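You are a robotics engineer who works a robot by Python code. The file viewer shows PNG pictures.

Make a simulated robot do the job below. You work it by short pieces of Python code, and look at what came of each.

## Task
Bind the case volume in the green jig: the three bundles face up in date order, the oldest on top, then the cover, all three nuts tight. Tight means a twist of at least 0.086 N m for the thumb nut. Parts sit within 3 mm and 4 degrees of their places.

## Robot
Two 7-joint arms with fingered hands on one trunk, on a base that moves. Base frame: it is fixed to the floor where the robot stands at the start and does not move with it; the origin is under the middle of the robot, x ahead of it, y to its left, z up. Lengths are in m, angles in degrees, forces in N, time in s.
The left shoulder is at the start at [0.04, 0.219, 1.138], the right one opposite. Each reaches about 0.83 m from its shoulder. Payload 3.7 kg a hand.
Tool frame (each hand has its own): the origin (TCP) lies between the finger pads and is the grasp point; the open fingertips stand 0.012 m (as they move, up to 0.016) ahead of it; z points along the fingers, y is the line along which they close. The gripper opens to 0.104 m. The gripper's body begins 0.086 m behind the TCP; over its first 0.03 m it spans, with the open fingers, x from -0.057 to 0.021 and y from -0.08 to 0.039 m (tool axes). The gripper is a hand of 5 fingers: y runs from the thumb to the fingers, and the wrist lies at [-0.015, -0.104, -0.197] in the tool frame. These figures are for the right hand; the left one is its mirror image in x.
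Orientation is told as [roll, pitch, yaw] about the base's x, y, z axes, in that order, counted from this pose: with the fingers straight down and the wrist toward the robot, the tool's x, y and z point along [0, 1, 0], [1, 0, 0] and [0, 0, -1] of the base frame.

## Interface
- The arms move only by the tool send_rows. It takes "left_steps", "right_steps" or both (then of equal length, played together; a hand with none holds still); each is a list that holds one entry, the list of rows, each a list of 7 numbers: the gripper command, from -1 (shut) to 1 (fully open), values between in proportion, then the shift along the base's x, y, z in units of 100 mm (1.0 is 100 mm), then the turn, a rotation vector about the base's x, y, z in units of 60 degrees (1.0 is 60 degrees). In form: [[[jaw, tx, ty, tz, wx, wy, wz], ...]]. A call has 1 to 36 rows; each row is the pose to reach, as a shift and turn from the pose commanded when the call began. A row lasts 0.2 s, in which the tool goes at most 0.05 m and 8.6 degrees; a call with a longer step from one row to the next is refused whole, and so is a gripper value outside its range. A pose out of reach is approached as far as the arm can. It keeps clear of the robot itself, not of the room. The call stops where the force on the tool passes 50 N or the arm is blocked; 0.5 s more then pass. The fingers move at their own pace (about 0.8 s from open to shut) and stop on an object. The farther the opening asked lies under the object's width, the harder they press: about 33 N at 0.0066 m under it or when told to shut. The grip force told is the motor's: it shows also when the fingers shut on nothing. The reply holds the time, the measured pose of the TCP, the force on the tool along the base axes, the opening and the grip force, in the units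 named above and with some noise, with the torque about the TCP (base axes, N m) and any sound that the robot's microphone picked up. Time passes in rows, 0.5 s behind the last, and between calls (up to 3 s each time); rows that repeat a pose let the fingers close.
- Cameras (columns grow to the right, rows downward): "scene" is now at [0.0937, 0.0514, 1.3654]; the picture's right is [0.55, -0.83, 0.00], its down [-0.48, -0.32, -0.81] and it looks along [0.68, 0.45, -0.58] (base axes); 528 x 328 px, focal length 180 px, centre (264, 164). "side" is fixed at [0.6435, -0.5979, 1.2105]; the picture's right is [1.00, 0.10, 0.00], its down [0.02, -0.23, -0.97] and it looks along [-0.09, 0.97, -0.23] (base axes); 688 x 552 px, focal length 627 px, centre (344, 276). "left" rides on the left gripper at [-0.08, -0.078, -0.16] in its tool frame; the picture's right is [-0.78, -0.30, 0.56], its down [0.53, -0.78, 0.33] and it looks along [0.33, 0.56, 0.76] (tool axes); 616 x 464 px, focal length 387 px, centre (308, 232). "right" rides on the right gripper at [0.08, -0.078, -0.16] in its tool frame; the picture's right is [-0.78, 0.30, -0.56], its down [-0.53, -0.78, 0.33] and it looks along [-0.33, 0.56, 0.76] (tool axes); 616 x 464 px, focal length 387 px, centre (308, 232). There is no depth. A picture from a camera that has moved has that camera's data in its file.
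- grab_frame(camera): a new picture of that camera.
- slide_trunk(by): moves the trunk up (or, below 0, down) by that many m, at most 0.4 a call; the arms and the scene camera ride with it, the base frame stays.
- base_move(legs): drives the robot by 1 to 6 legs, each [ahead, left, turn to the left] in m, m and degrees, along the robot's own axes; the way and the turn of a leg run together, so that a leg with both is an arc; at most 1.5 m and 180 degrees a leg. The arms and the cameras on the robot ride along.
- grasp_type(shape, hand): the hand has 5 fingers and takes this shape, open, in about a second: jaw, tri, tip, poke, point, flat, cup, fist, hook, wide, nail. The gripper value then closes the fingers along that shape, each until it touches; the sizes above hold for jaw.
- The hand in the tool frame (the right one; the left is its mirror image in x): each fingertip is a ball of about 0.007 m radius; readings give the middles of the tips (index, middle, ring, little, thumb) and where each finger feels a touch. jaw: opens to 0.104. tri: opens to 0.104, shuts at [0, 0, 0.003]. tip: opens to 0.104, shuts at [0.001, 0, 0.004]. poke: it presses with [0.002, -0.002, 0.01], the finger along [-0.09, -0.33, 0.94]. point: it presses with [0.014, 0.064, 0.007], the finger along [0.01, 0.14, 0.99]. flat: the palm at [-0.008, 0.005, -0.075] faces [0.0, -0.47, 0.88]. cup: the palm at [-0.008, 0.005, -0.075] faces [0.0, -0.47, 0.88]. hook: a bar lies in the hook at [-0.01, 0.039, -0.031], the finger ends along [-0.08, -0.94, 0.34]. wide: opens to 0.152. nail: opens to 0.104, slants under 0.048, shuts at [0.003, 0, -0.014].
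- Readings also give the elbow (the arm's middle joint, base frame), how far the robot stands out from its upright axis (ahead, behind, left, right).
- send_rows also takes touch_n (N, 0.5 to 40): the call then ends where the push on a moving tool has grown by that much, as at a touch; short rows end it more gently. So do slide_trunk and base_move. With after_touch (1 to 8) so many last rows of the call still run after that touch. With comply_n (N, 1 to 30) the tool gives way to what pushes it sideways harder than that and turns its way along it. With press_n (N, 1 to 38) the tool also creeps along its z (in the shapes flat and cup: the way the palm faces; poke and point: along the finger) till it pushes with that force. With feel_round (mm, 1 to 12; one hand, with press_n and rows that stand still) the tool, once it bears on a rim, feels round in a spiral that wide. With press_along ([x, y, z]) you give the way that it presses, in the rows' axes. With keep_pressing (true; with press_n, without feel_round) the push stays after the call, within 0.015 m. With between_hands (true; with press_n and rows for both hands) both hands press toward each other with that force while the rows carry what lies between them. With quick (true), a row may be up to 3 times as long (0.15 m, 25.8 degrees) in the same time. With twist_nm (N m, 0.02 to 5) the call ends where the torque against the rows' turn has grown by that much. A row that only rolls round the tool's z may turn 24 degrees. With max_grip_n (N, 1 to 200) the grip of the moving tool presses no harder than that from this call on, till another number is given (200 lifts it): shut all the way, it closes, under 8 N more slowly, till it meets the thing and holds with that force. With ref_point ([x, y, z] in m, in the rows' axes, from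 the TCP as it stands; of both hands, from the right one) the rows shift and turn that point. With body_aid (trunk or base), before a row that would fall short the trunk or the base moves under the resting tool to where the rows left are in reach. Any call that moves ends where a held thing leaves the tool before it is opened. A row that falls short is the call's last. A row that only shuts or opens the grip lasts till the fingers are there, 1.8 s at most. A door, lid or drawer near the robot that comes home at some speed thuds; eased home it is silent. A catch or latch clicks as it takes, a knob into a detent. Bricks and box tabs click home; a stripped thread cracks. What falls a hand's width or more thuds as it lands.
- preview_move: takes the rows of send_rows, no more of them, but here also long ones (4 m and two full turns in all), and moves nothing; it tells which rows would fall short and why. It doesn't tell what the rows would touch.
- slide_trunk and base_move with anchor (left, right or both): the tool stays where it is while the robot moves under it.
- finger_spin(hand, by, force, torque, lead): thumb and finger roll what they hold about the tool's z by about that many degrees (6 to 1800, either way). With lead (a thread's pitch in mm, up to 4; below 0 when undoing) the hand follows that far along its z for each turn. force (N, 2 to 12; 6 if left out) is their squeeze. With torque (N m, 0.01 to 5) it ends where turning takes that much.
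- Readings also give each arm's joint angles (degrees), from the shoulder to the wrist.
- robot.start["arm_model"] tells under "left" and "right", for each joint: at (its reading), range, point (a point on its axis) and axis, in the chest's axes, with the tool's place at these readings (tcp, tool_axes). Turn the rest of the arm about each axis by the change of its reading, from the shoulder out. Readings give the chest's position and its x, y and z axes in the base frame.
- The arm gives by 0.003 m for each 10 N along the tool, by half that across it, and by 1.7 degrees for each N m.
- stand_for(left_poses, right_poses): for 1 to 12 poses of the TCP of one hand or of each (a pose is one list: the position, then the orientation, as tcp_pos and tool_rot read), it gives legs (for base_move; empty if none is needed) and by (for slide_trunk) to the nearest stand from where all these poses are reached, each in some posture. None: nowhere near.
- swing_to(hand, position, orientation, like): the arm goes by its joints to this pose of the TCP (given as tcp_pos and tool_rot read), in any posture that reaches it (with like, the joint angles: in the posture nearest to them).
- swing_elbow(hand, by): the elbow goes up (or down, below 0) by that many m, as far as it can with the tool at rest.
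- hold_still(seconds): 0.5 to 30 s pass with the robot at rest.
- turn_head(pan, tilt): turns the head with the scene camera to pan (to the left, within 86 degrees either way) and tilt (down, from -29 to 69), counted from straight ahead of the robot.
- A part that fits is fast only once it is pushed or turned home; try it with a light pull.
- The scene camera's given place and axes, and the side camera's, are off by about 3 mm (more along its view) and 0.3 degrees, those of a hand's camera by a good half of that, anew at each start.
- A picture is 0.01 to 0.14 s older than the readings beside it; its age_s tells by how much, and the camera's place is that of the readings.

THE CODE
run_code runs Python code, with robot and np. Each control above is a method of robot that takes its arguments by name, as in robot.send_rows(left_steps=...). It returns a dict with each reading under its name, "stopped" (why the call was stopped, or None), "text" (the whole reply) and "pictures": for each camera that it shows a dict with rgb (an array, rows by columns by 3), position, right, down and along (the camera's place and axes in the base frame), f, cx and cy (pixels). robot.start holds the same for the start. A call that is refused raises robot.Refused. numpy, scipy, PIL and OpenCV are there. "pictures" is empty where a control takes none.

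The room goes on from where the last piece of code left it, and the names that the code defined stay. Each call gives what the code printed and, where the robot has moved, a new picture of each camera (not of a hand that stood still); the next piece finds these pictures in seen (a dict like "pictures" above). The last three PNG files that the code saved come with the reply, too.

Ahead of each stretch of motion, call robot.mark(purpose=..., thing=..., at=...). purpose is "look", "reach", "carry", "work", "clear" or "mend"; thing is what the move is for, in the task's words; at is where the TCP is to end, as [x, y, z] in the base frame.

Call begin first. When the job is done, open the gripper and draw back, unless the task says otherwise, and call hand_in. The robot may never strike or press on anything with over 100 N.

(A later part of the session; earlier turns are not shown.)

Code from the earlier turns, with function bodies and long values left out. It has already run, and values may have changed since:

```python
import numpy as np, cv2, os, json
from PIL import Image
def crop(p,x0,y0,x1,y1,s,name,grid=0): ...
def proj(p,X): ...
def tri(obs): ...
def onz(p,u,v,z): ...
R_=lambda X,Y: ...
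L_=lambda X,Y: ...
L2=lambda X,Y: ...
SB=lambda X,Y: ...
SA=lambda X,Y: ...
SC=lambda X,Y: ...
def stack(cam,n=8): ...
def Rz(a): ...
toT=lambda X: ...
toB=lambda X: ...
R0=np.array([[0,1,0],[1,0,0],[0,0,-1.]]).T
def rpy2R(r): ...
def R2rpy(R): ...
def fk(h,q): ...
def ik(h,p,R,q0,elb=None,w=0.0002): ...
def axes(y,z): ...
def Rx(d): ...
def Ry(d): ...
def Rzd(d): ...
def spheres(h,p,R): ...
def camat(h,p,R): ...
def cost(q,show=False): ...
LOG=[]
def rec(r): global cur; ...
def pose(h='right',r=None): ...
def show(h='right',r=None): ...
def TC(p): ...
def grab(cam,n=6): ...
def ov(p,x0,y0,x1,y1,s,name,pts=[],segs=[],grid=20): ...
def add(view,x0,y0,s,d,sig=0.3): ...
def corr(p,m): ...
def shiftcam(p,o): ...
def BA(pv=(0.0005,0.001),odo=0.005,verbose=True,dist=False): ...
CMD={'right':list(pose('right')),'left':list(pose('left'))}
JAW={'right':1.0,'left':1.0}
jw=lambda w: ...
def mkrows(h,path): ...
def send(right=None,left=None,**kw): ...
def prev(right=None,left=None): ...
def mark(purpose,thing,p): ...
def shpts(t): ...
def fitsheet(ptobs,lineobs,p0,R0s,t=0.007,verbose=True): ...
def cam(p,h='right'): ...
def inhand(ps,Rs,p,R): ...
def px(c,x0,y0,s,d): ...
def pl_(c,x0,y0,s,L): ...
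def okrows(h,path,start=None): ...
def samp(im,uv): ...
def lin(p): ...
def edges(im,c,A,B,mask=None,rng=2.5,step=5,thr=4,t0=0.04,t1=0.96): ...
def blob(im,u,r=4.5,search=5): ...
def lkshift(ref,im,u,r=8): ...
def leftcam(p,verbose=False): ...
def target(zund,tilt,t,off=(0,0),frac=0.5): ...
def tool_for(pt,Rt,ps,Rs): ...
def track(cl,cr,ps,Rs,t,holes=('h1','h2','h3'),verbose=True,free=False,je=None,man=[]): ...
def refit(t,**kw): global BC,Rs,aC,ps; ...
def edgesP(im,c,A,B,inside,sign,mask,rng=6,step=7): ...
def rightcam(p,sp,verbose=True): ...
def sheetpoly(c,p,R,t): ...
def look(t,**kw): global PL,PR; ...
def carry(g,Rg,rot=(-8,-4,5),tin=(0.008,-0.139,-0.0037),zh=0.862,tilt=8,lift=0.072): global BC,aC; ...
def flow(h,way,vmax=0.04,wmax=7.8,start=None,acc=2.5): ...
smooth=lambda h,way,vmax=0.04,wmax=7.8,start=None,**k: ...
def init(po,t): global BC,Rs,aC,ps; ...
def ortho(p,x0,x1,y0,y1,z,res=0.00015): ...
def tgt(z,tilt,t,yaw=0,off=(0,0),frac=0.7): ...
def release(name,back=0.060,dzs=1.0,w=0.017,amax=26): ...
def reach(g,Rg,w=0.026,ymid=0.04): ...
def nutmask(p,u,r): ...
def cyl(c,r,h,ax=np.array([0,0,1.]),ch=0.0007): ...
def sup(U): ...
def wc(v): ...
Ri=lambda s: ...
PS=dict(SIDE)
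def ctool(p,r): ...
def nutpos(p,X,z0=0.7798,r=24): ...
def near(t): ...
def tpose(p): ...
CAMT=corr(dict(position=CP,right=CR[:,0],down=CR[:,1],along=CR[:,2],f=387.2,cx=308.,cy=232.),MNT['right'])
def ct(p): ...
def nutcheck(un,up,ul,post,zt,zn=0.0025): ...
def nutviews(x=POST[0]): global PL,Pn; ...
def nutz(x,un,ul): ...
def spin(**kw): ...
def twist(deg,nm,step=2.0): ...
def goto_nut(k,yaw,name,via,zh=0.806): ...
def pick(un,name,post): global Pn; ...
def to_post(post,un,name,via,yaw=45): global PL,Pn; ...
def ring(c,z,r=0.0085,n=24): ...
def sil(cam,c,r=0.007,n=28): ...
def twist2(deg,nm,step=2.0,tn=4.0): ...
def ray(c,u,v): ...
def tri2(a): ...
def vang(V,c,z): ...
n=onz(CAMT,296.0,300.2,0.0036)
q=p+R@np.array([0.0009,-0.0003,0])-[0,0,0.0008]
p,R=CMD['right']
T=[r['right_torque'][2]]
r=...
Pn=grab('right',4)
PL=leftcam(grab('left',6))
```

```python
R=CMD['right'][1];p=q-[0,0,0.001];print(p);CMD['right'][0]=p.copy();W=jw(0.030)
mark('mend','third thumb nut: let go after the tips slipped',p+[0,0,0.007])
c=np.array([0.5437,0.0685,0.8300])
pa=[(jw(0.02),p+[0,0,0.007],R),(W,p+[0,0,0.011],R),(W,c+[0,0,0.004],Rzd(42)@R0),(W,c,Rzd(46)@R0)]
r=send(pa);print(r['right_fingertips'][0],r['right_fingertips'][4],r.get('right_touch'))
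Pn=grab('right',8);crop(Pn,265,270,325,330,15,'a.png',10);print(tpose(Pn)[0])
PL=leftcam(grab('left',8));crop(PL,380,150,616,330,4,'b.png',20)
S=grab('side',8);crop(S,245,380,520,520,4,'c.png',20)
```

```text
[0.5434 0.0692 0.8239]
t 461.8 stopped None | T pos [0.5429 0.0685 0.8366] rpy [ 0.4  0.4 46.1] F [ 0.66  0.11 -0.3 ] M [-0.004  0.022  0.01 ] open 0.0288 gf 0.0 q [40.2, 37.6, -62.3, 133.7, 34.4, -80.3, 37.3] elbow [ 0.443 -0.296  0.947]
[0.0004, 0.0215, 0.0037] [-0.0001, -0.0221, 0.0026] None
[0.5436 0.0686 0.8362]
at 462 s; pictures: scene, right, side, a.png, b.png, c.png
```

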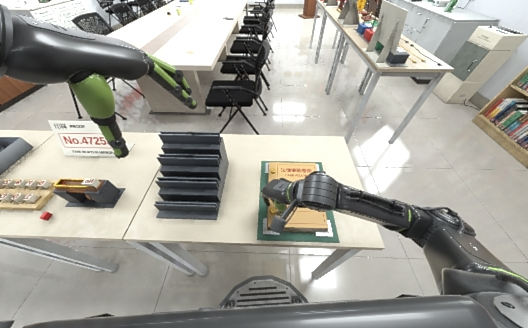

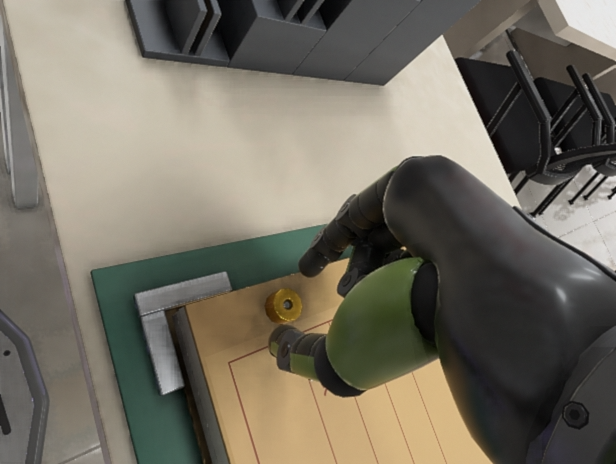

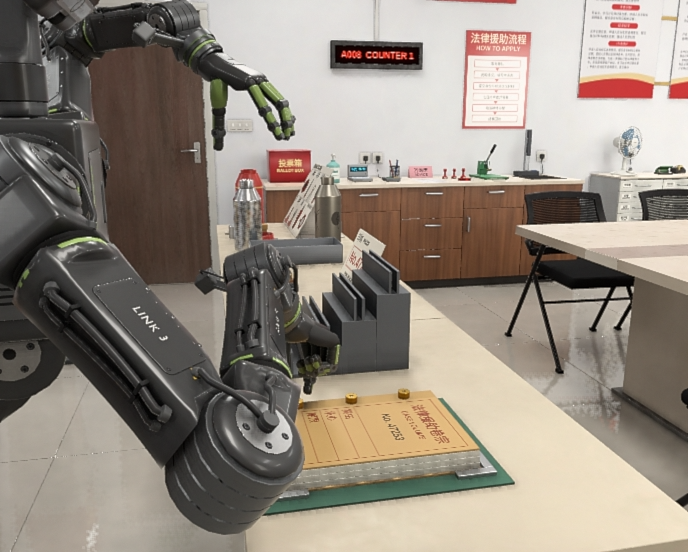

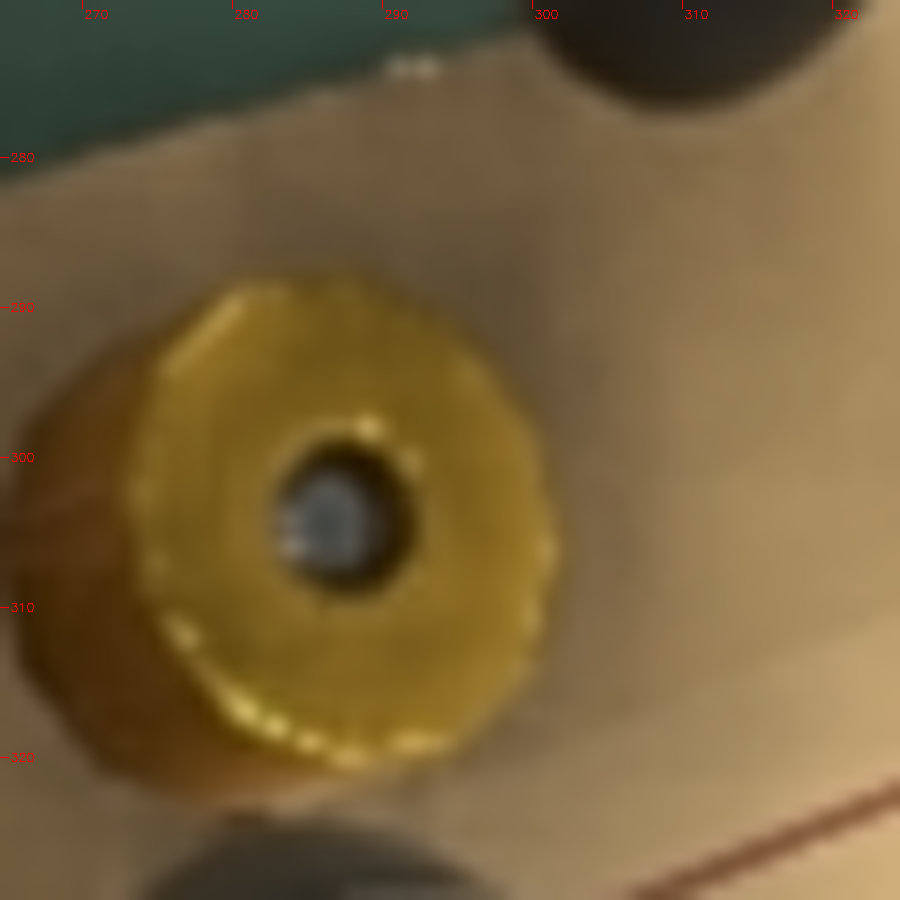

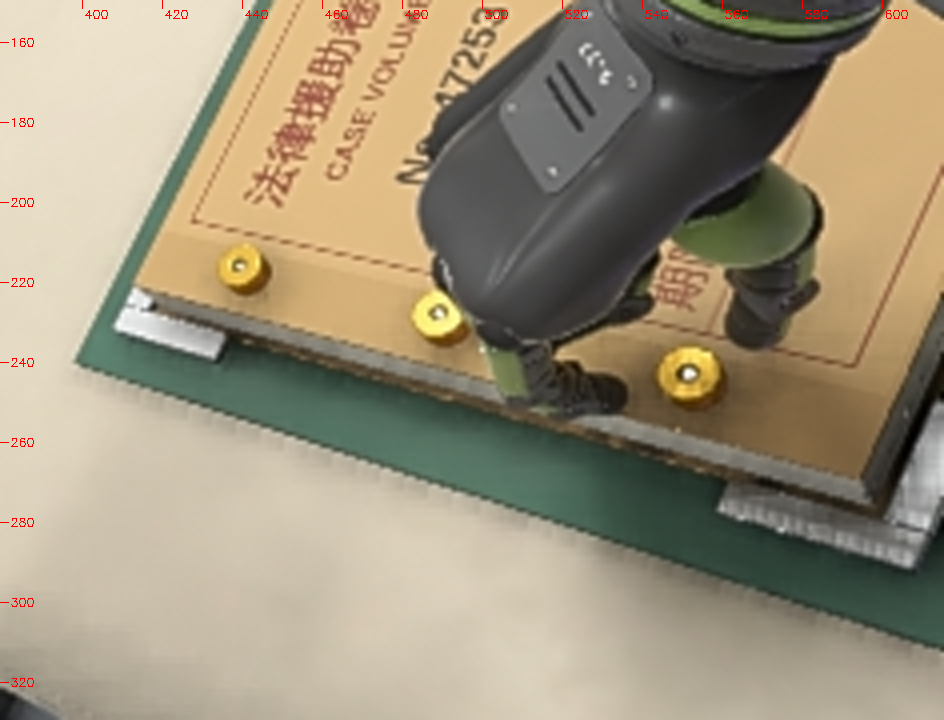

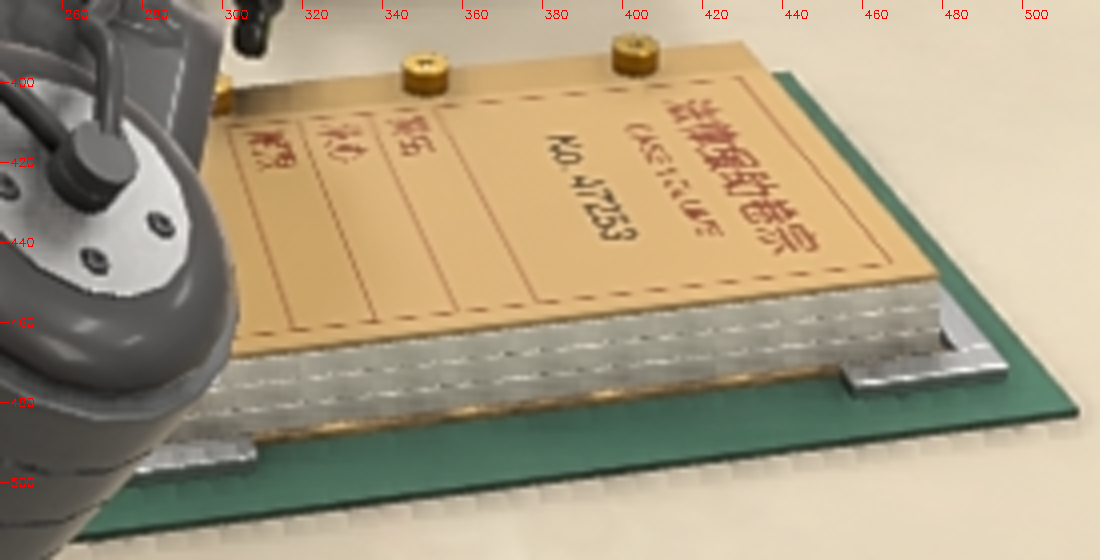

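```python
import re
keys=set()
for l in LOG:
    keys|=set(l.keys())
    for m_ in re.finditer(r'(?i)(crack|click|thud|sound|hear|snap)[^\n]*',l['text']): print(l['t'],m_.group(0))
print(keys)
print(vang([(281,288.3),(288,288),(295.5,292.5),(300.3,299.5),(301.7,306.5),(300,314.5),(294.5,319.5),(287.5,321),(280.5,318),(275,310.5),(273,302.5),(275,294.5)],(287.5,304.1),0.013))
CMD['right'][0]=np.array([0.5432,0.0686,0.8358])
# heights of the three nuts from the side and left cameras
PS['rgb']=grab('side',12)['rgb'];PL=leftcam(grab('left',12))
crop(PS,340,382,415,410,14,'a.png',10)
for nm_,X in(('far',[0.703,0.069,0.8235]),('mid',[0.623,0.069,0.8235]),('near',[0.543,0.069,0.8235])): print(nm_,proj(PL,X))
ims=[]
for X in([0.703,0.069,0.8235],[0.623,0.069,0.8235],[0.543,0.069,0.8235]):
    u=proj(PL,X).astype(int);ims.append(crop(PL,u[0]-12,u[1]-12,u[0]+14,u[1]+14,16,'b.png',10))
Image.fromarray(np.hstack(ims)).save('b.png')
```

```text
{'strokes', 'right_tcp_pos', 'right_opening', 'stopped in row 5 (right hand)', 'stopped in row 7 (right hand)', 'right_fingertips', 'stands out', 'right_torque', 'stopped in row 12 (right hand)', 'chest axes', "left joints allow a turn about the tool's z of", 'left_tcp_pos', 'text', 'left_torque', 'left_tool_rot', 'right_tool_rot', 'head pan, tilt', 'stopped in row 15 (right hand)', 'stopped in row 10 (right hand)', 'stopped in row 8 (right hand)', 'left_opening', 'left_fingertips', 'left_joint angles', 'right_touch', 'left_force', 'right_shape', 'chest position', 'right_force', 'right_elbow', 'right_mean force', 'trunk travel left (down, up)', 'left_mean force', 'stopped in row 9 (right hand)', 'stopped', 'right_gripper_force', 'robot x, y, heading', 'fingers rolled', 'right_joint angles', 't', 'left_gripper_force', 'left_elbow', 'stopped in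 row 4 (right hand)', 'left_shape', "right joints allow a turn about the tool's z of"}
(array([19., 20., 16., 15., 20., 21., 21., 22., 23., 21., 23., 23.]), np.float64(-9.60674871078774))
far [439.2881 216.3797]
mid [488.9077 228.4472]
near [551.2869 243.6179]
at 462 s; pictures: a.png, b.png
```

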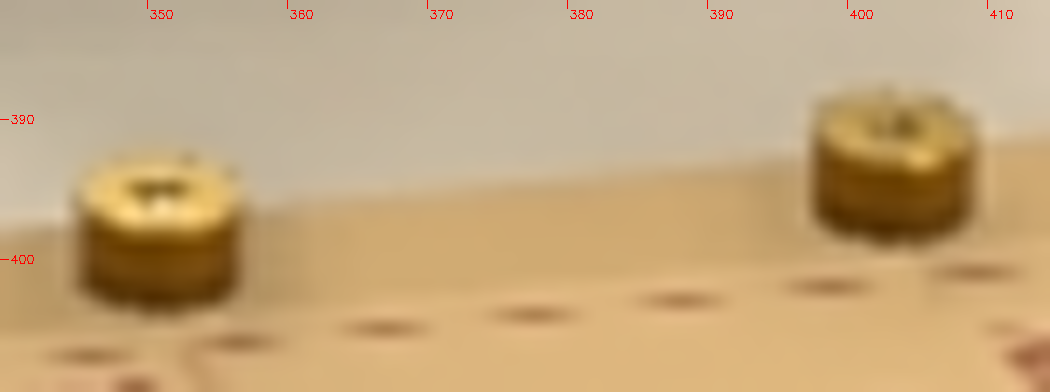

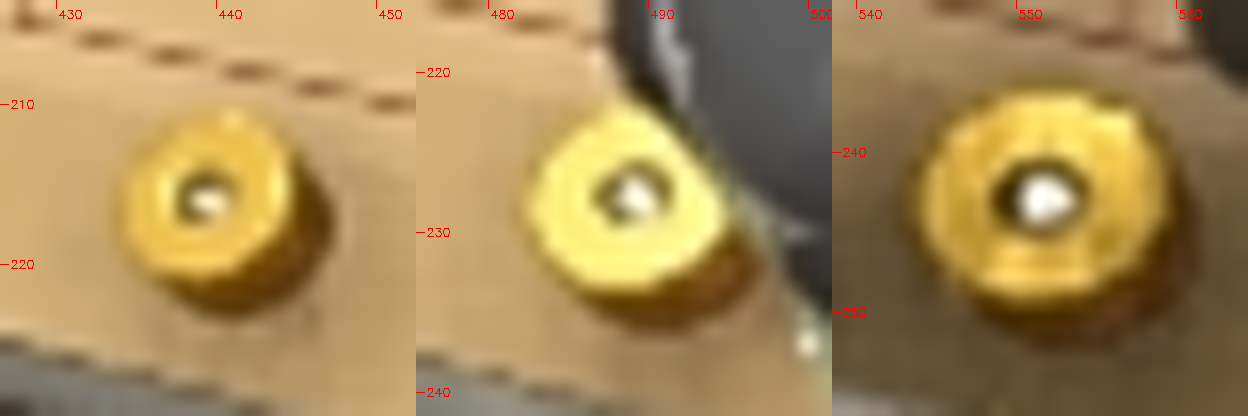

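```python
n=onz(CAMT,287.5,304.1,0.8364-0.8235);print(n)
p,R=CMD['right'];q=p+R@np.array([n[0]-0.0016,n[1]+0.001,0]);q[2]=0.8255;print(q)
mark('work','third thumb nut: run it to its seat',q)
r=send([(jw(0.028),q+[0,0,0.005],R),(jw(0.025),q+[0,0,0.0015],R),(jw(0.021),q,R),(jw(0.021),q,R)],max_grip_n=7)
print(r['right_fingertips'][0],r['right_fingertips'][4],r.get('right_touch'))
Pn=grab('right',8);crop(Pn,265,270,325,330,15,'a.png',10);print(tpose(Pn)[0])
```

```text
[ 0.0017 -0.0014  0.0129]
[0.5429 0.0684 0.8255]
t 463.1 stopped None | T pos [0.5431 0.0674 0.8256] rpy [ 0.4  0.2 46.1] F [ 0.2  -0.69  1.3 ] M [-0.02   0.038 -0.04 ] open 0.0216 gf 0.1 q [38.9, 37.9, -62.9, 132.9, 33.0, -78.6, 36.9] elbow [ 0.439 -0.297  0.94 ]
[0.0013, 0.0171, 0.0028] [0.0001, -0.0182, 0.0031] None
[0.5445 0.0678 0.8264]
at 463 s; pictures: scene, right, side, a.png
```

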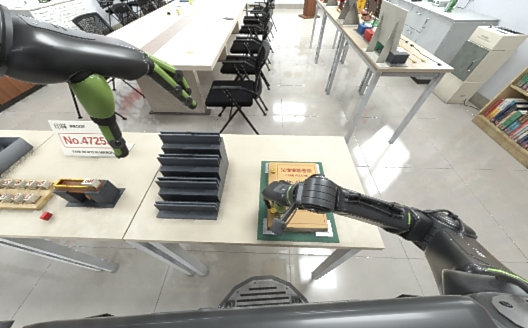

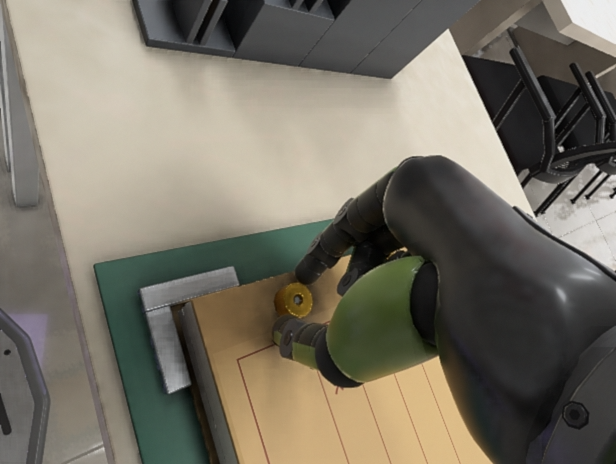

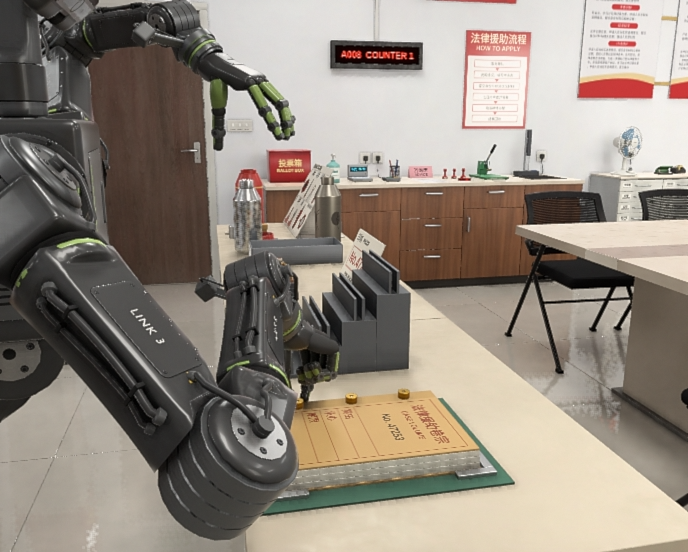

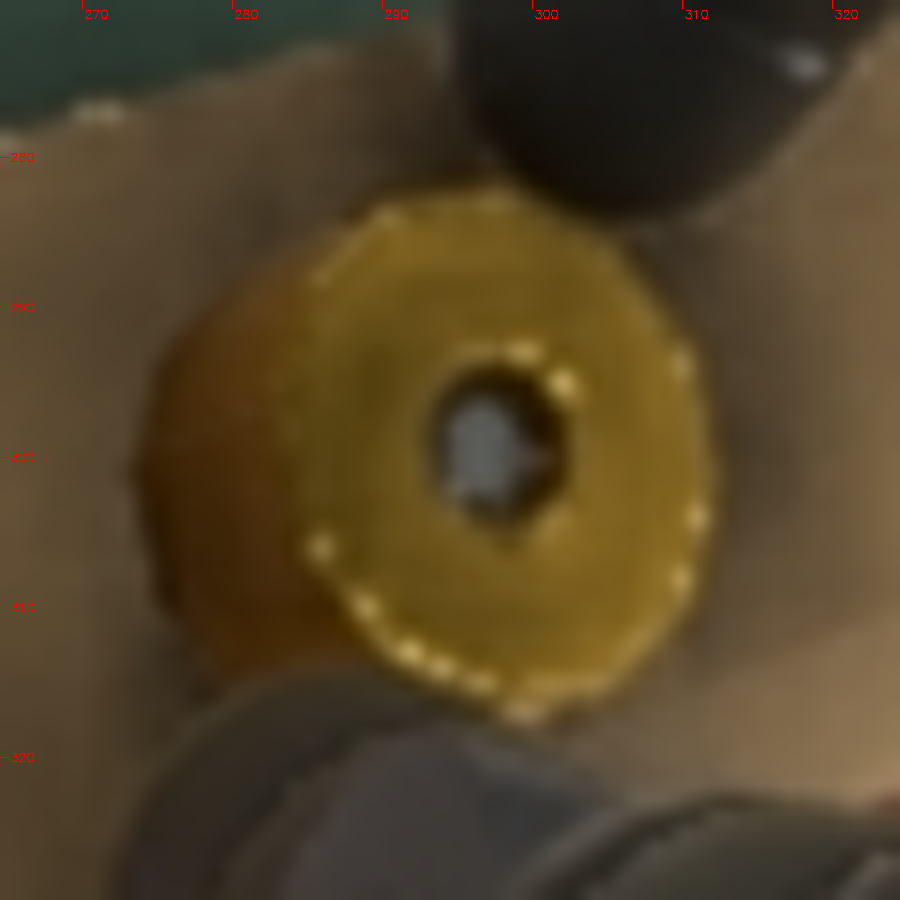

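```python
r=spin(by=225,force=7,torque=0.075)
print(r['right_fingertips'],r.get('right_touch'))
Pn=grab('right',8);crop(Pn,265,270,325,330,15,'a.png',10);print(tpose(Pn)[0])
PL=leftcam(grab('left',6));crop(PL,525,216,575,266,16,'b.png',10)
```

```text
t 483.4 stopped the twist at the wrist rose to the torque asked for | T pos [0.5466 0.0682 0.8329] rpy [ 0.4 -0.4 45.4] F [ 0.81 -1.09 -0.1 ] M [ 0.007 -0.013  0.   ] open 0.03 gf 0.0 q [38.8, 37.8, -61.5, 133.6, 33.1, -79.5, 37.1] elbow [ 0.44  -0.297  0.944]
right_opening: 0.03
right_gripper_force: 0.0
right_shape: tip
right_fingertips: [[-0.0002, 0.0205, 0.0035], [-0.0088, -0.0032, -0.0468], [-0.0251, -0.0074, -0.0551], [-0.0367, -0.008, -0.0619], [-0.0007, -0.0221, 0.0027]]

head pan, tilt: [-3.1, 50.0]
fingers rolled: 177.0
strokes: 2
stopped: the twist at the wrist rose to the torque asked for
[[-0.0002, 0.0205, 0.0035], [-0.0088, -0.0032, -0.0468], [-0.0251, -0.0074, -0.0551], [-0.0367, -0.008, -0.0619], [-0.0007, -0.0221, 0.0027]] None
[0.5464 0.0677 0.8341]
at 483 s; pictures: scene, right, side, a.png, b.png
```

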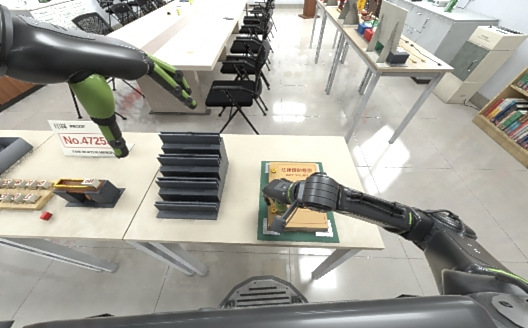

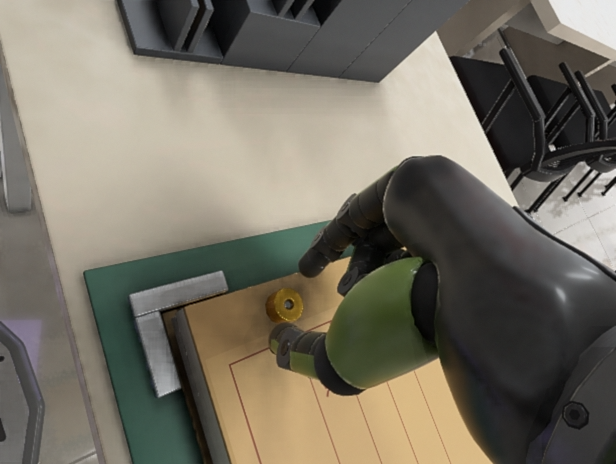

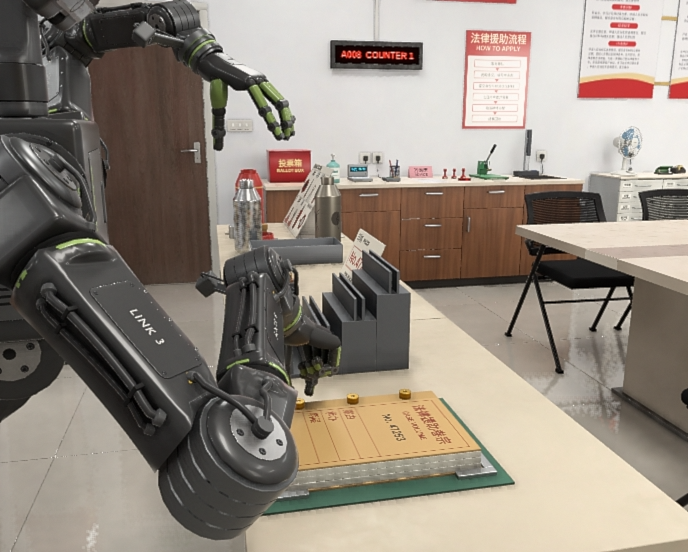

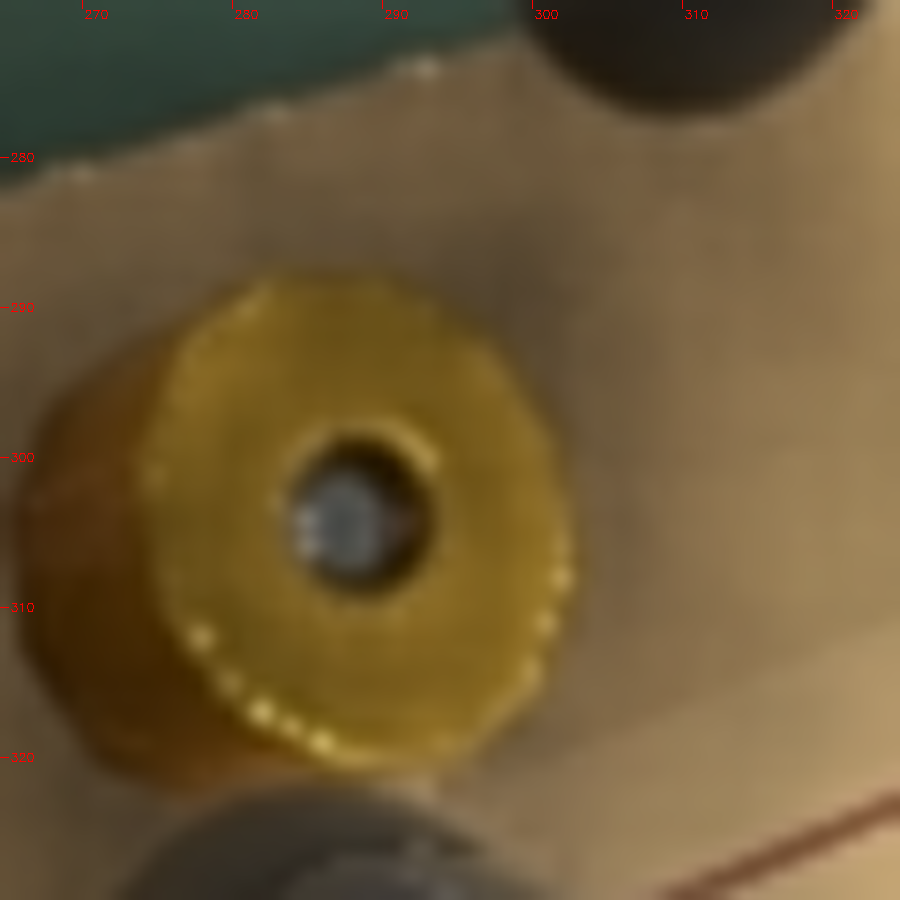

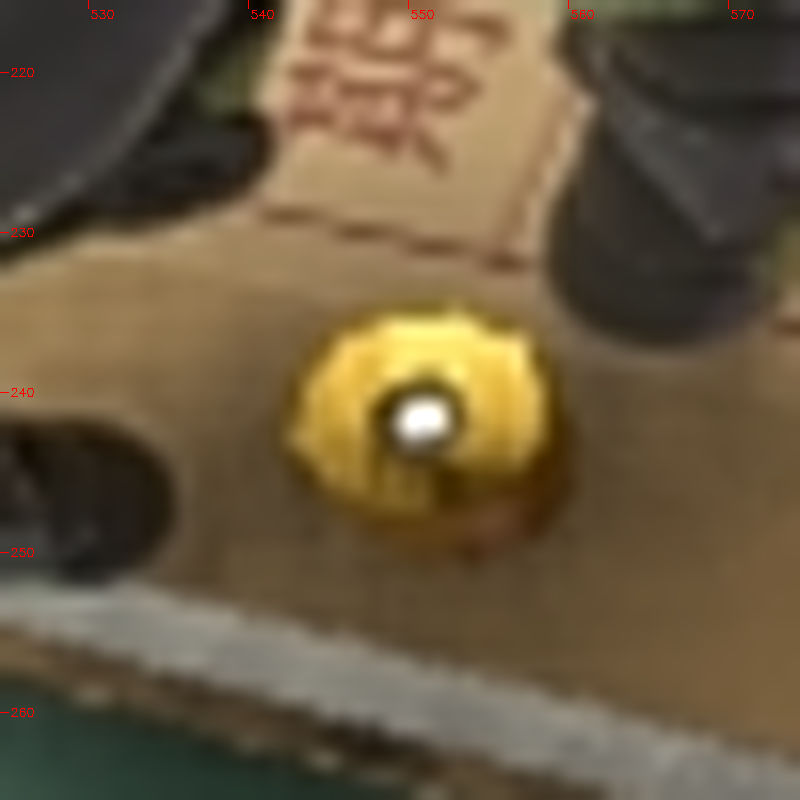

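```python
p,R=CMD['right']
mark('mend','third thumb nut: take it with the nail pinch',p)
r=rec(robot.grasp_type(shape='nail',hand='right'));show();print(r['right_fingertips'])
JAW['right']=1.0
r=send([(jw(0.027),p,R),(jw(0.027),p,R)]);print(r['right_fingertips'],r.get('right_touch'))
Pn=grab('right',8);crop(Pn,245,240,365,360,8,'a.png',10);print(tpose(Pn)[0])
PL=leftcam(grab('left',6));crop(PL,510,205,590,275,11,'b.png',10)
S=grab('side',8);crop(S,285,345,345,415,12,'c.png',10)
```

```text
t 484.3 stopped None | T pos [0.5465 0.0685 0.8331] rpy [ 0.4 -0.5 45.4] F [ 0.17 -0.47 -0.2 ] M [-0.013  0.025 -0.01 ] open 0.0989 gf 0.1 q [38.7, 37.8, -61.4, 133.6, 33.1, -79.5, 37.3] elbow [ 0.44  -0.297  0.944]
[[0.0012, 0.0585, 0.0022], [-0.0088, -0.0032, -0.0468], [-0.0251, -0.0074, -0.0551], [-0.0367, -0.008, -0.0619], [-0.0007, -0.059, 0.0027]]
t 486.3 stopped None | T pos [0.5465 0.0685 0.8332] rpy [ 0.4 -0.5 45.4] F [ 0.96 -0.61 -0.2 ] M [0.035 0.01  0.02 ] open 0.0271 gf 0.0 q [38.7, 37.8, -61.4, 133.6, 33.1, -79.5, 37.3] elbow [ 0.441 -0.298  0.943]
[[0.002, 0.0201, -0.014], [-0.0078, -0.0043, -0.0482], [-0.0249, -0.0072, -0.0556], [-0.0367, -0.008, -0.0619], [0.0019, -0.0214, -0.0146]] None
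[0.5463 0.068  0.8343]
at 486 s; pictures: scene, side, a.png, b.png, c.png
```

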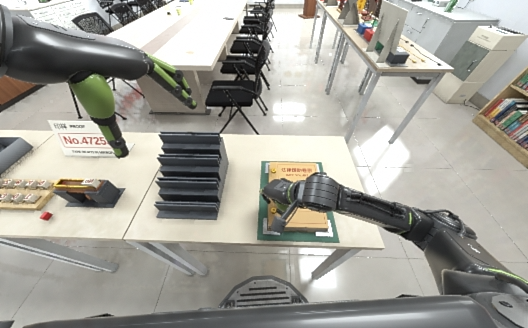

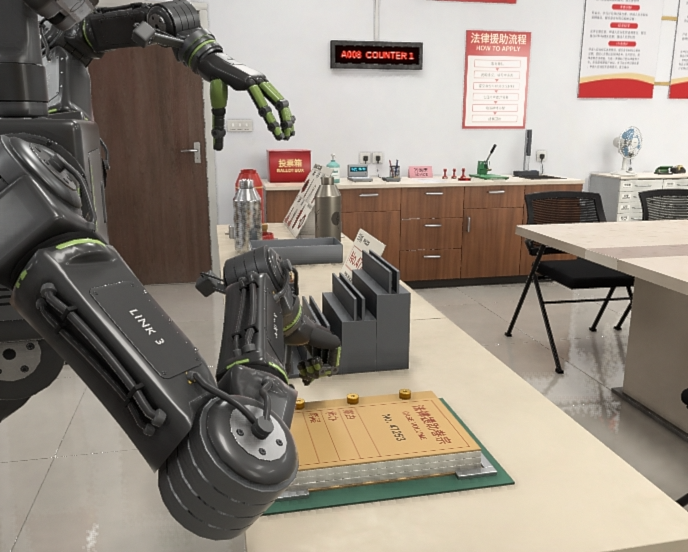

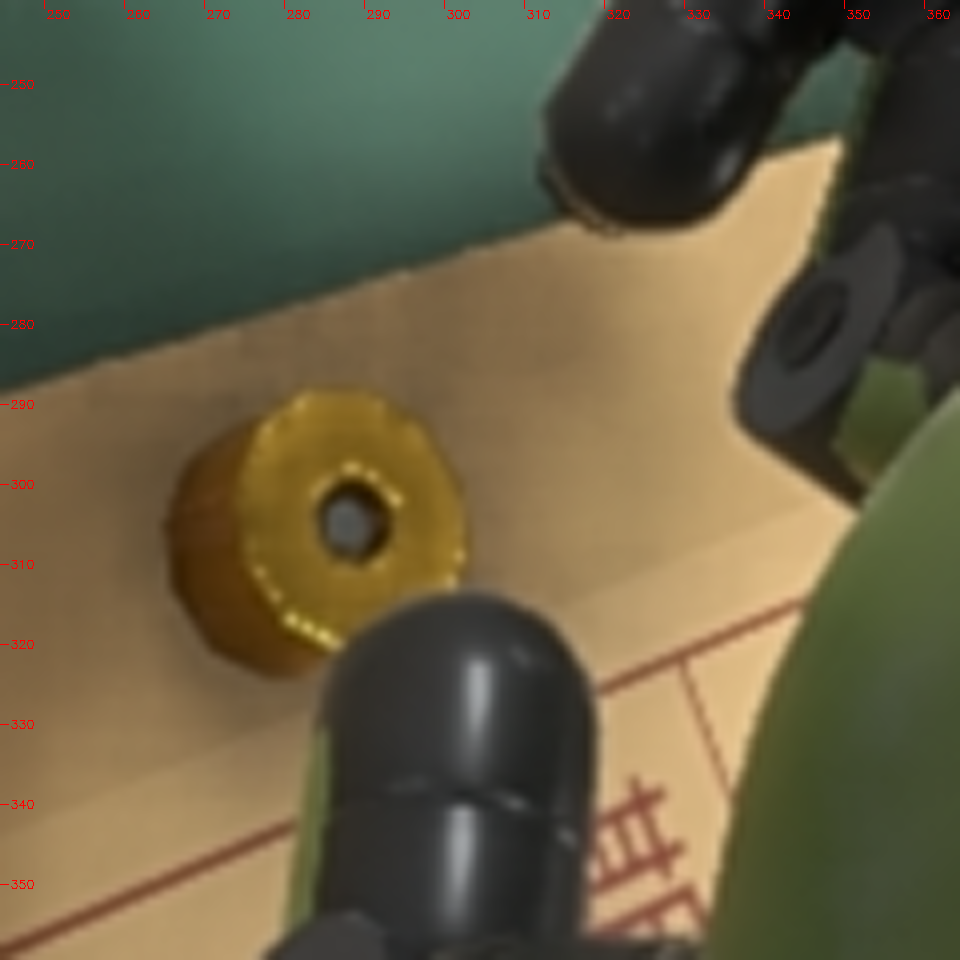

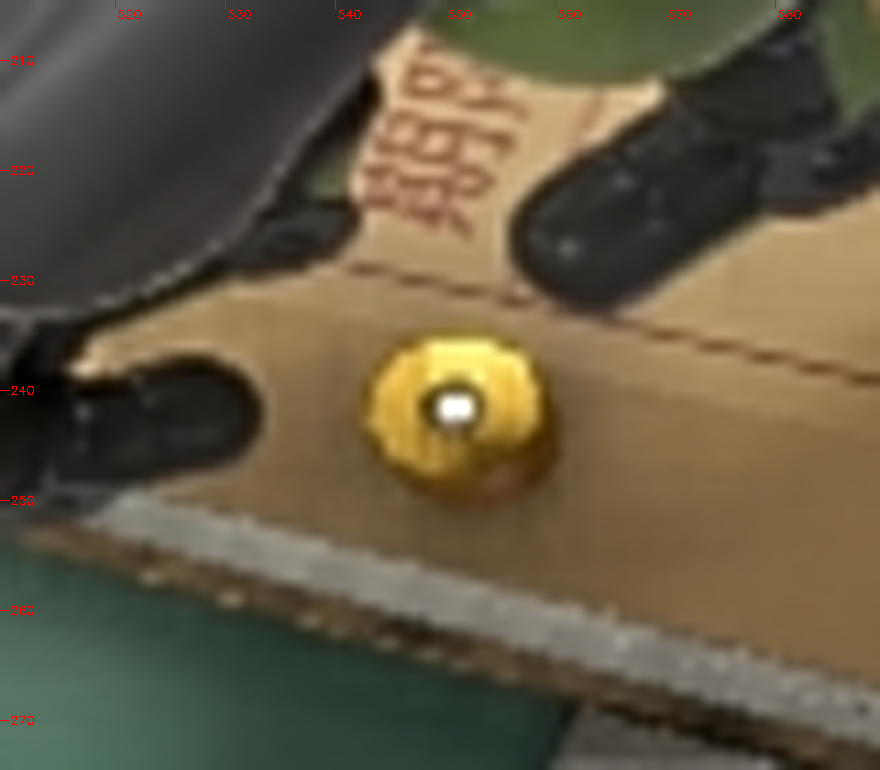

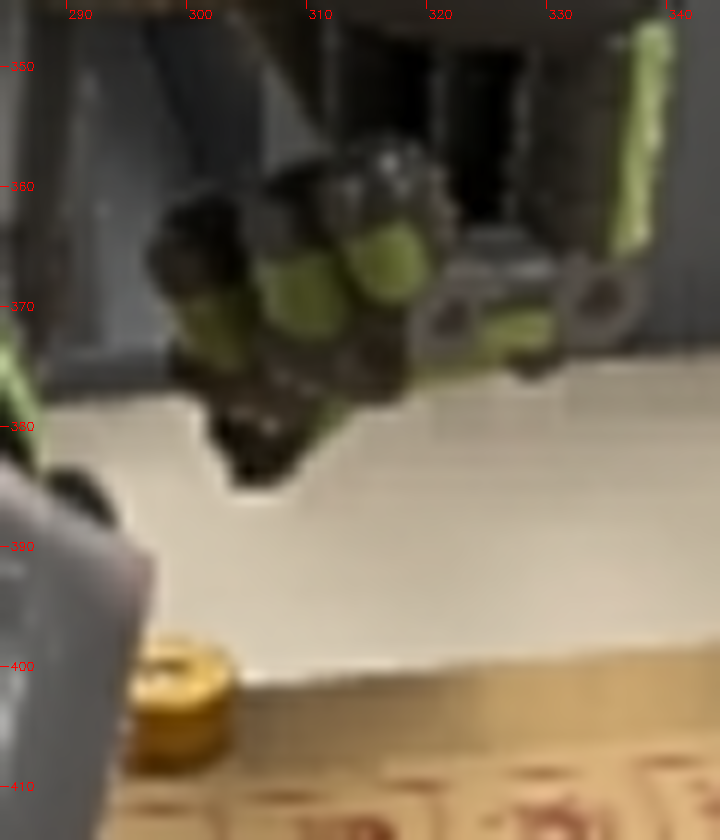

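```python
n=onz(CAMT,288.7,304.7,0.8336-0.8235);print(n)
p,R=CMD['right'];Rn=Rzd(45.4)@R0
nw=p+R@n;q=nw-Rn@np.array([0.0028,-0.0008,0]);print(nw,q)
mark('reach','third thumb nut',[q[0],q[1],0.807])
r=send([(jw(0.027),np.array([q[0],q[1],z]),Rn) for z in(0.828,0.820,0.814,0.8125)])
Pn=grab('right',6);crop(Pn,265,240,365,350,8,'a.png',10);print(tpose(Pn)[0])
PL=leftcam(grab('left',6));crop(PL,520,215,580,265,14,'b.png',10)
print(r['right_fingertips'])
```

```text
[ 0.0022 -0.0026  0.0101]
[0.5432 0.068  0.8228] [0.5458 0.0666 0.8228]
t 487.5 stopped None | T pos [0.5454 0.0662 0.8133] rpy [ 0.1 -0.1 45.8] F [ 0.01 -0.63  0.8 ] M [-0.042  0.034 -0.02 ] open 0.0278 gf 0.1 q [36.5, 38.4, -62.9, 131.9, 30.5, -76.6, 36.0] elbow [ 0.432 -0.299  0.939]
[0.5452 0.0657 0.8134]
[[0.002, 0.0201, -0.014], [-0.0078, -0.0043, -0.0482], [-0.0257, -0.007, -0.0554], [-0.0367, -0.008, -0.0619], [0.0029, -0.022, -0.0142]]
at 488 s; pictures: scene, right, side, a.png, b.png
```

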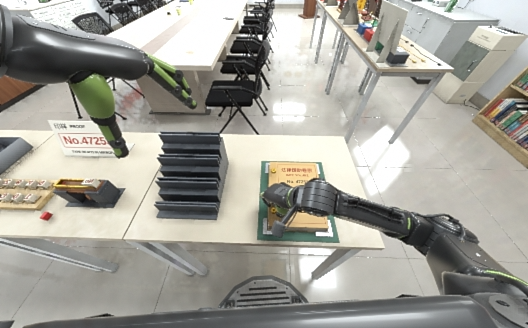

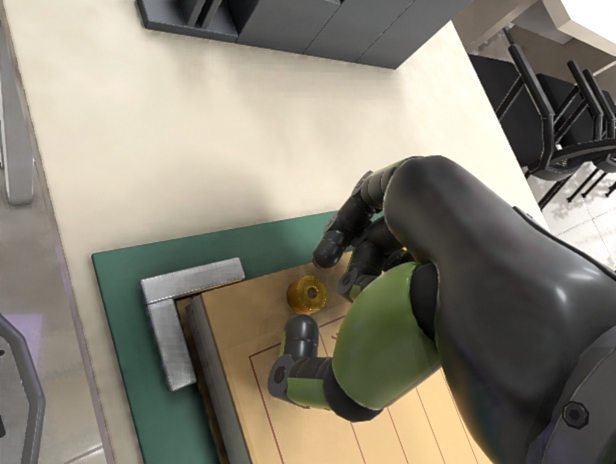

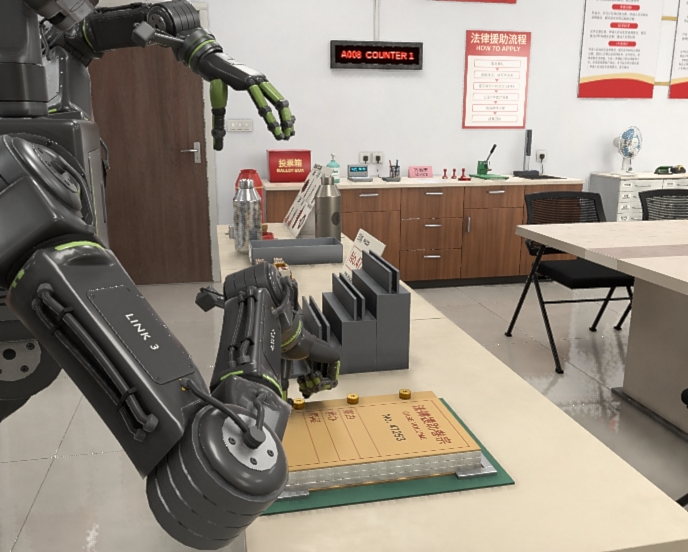

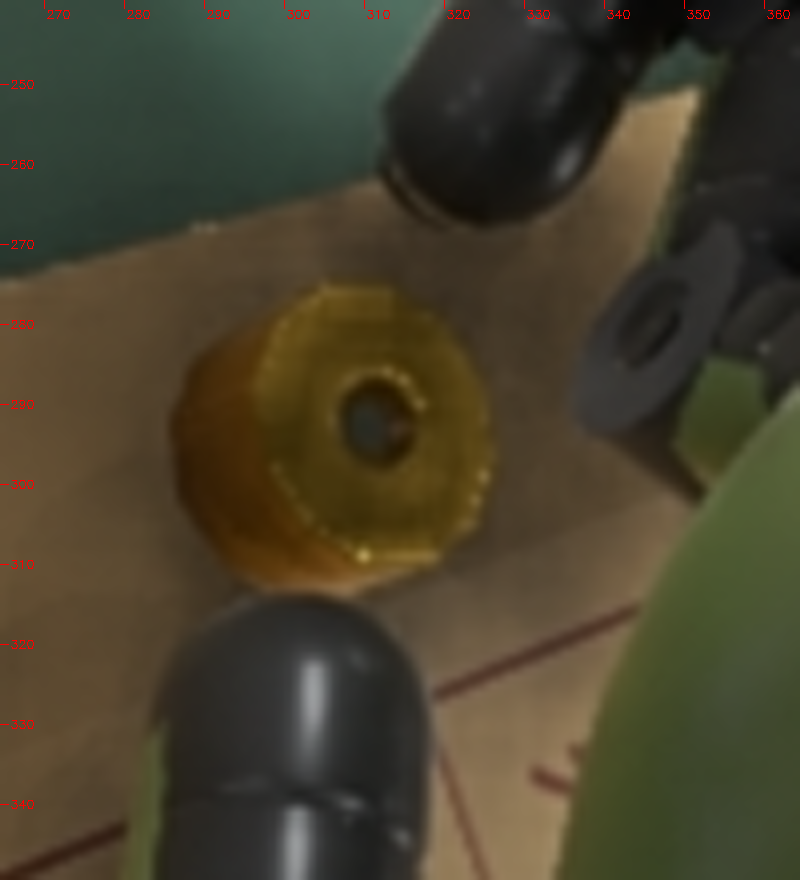

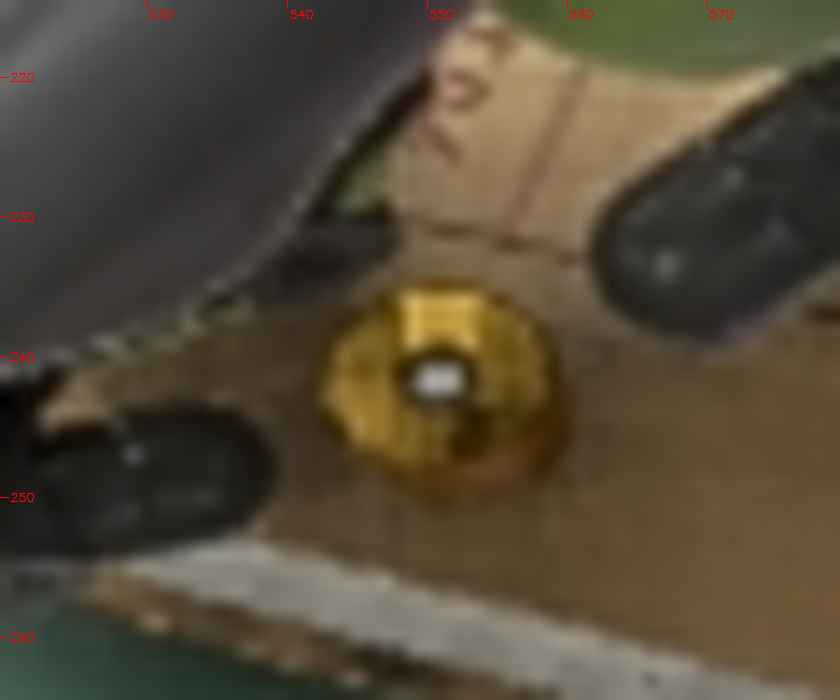

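```python
n=onz(CAMT,311.8,292.2,0.8133-0.8235);print(n)
p,R=CMD['right'];q=p+R@np.array([(n[0]-0.0028)*0.7-0.0002,(n[1]+0.0008)*0.7,0]);off=p[2]-0.8133
r=send([(jw(0.027),np.array([q[0],q[1],z+off]),R) for z in(0.8115,0.810,0.809,0.808,0.807,0.8062,0.8054,0.8046,0.8038)],touch_n=2.0)
print(r['right_fingertips'],r.get('right_touch'))
CMD['right'][1]=R
Pn=grab('right',6);crop(Pn,265,240,365,350,8,'a.png',10);print(tpose(Pn)[0])
PL=leftcam(grab('left',6));crop(PL,520,215,580,265,14,'b.png',10)
```

```text
[ 0.0024 -0.0002 -0.0102]
t 489.8 stopped None | T pos [0.5453 0.0658 0.8058] rpy [ 0.1 -0.4 45.8] F [ 0.37 -1.16  5.3 ] M [0.022 0.004 0.02 ] open 0.0282 gf 0.2 q [35.6, 38.5, -63.3, 131.2, 29.5, -75.4, 35.8] elbow [ 0.427 -0.301  0.934]
[[0.0021, 0.0208, -0.0141], [-0.0078, -0.0043, -0.0482], [-0.0257, -0.007, -0.0554], [-0.0378, -0.0094, -0.0623], [0.0029, -0.022, -0.0142]] [[0.0055, 0.0184, -0.0072], None, None, None, [-0.0002, -0.0229, -0.0078]]
[0.5456 0.0663 0.8062]
at 490 s; pictures: scene, right, side, a.png, b.png
```

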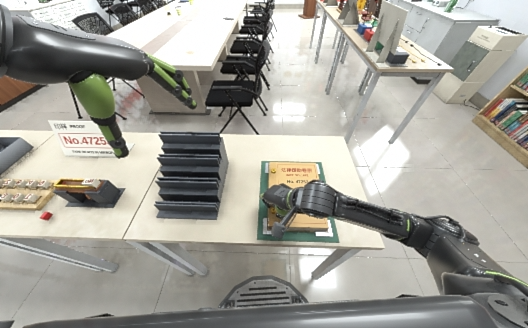

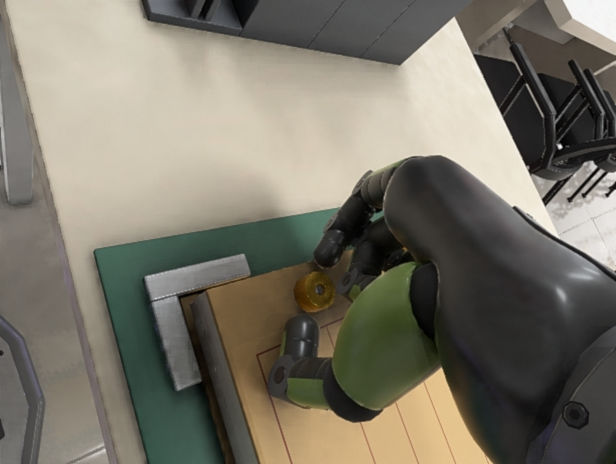

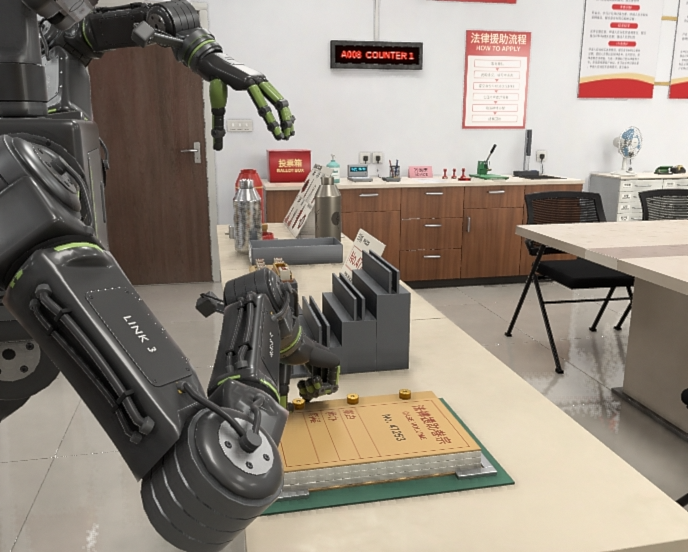

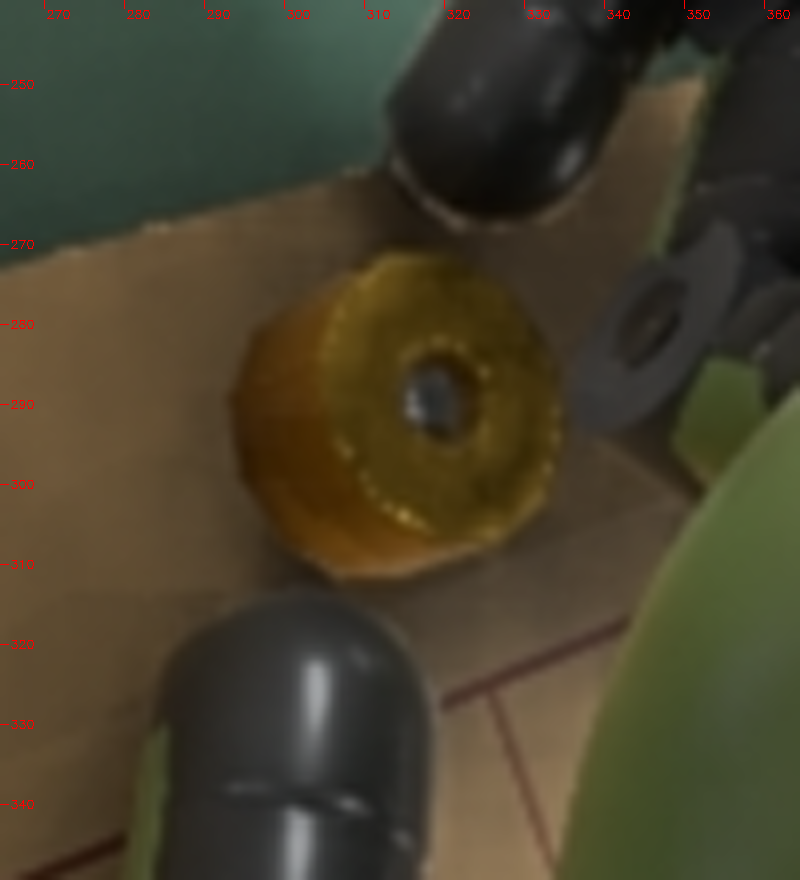

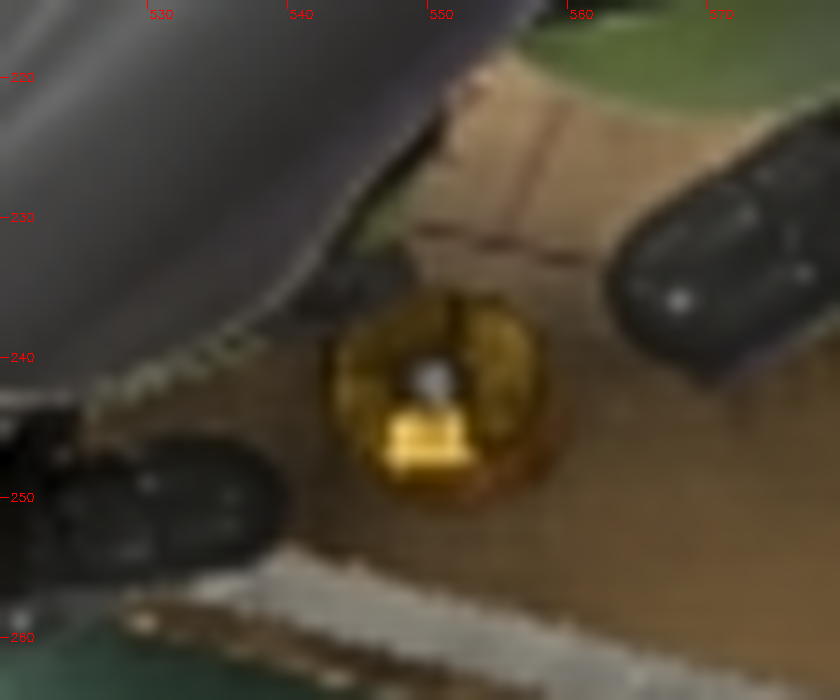

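```python
n=onz(CAMT,319.6,289.0,0.806-0.8233);print(n)
p,R=CMD['right'];q=p+[0,0,0.002]+R@np.array([(n[0]-0.0028)*0.5,(n[1]+0.0008)*0.5,0])
mark('work','third thumb nut: tighten it',q)
r=send([(jw(0.024),q,R),(jw(0.021),q,R),(-1,q,R),(-1,q,R),(-1,q,R)],max_grip_n=7)
print(r['right_fingertips'],r.get('right_touch'))
Pn=grab('right',6);crop(Pn,265,240,365,350,8,'a.png',10);print(tpose(Pn)[0])
PL=leftcam(grab('left',6));crop(PL,520,215,580,265,14,'b.png',10)
```

```text
[ 0.0028 -0.0005 -0.0173]
t 491.6 stopped None | T pos [0.5464 0.0669 0.8074] rpy [ 0.2 -0.4 45.8] F [ 0.33 -0.94  7.  ] M [ 0.229 -0.071  0.   ] open 0.0102 gf 7.3 q [35.7, 38.4, -63.2, 131.2, 29.7, -75.4, 35.8] elbow [ 0.425 -0.299  0.936]
[[0.0041, 0.011, -0.0144], [-0.0084, -0.003, -0.0503], [-0.0241, -0.0075, -0.0592], [-0.0363, -0.009, -0.0651], [0.0028, -0.0139, -0.0152]] None
[0.5453 0.0665 0.8065]
at 492 s; pictures: scene, right, side, a.png, b.png
```

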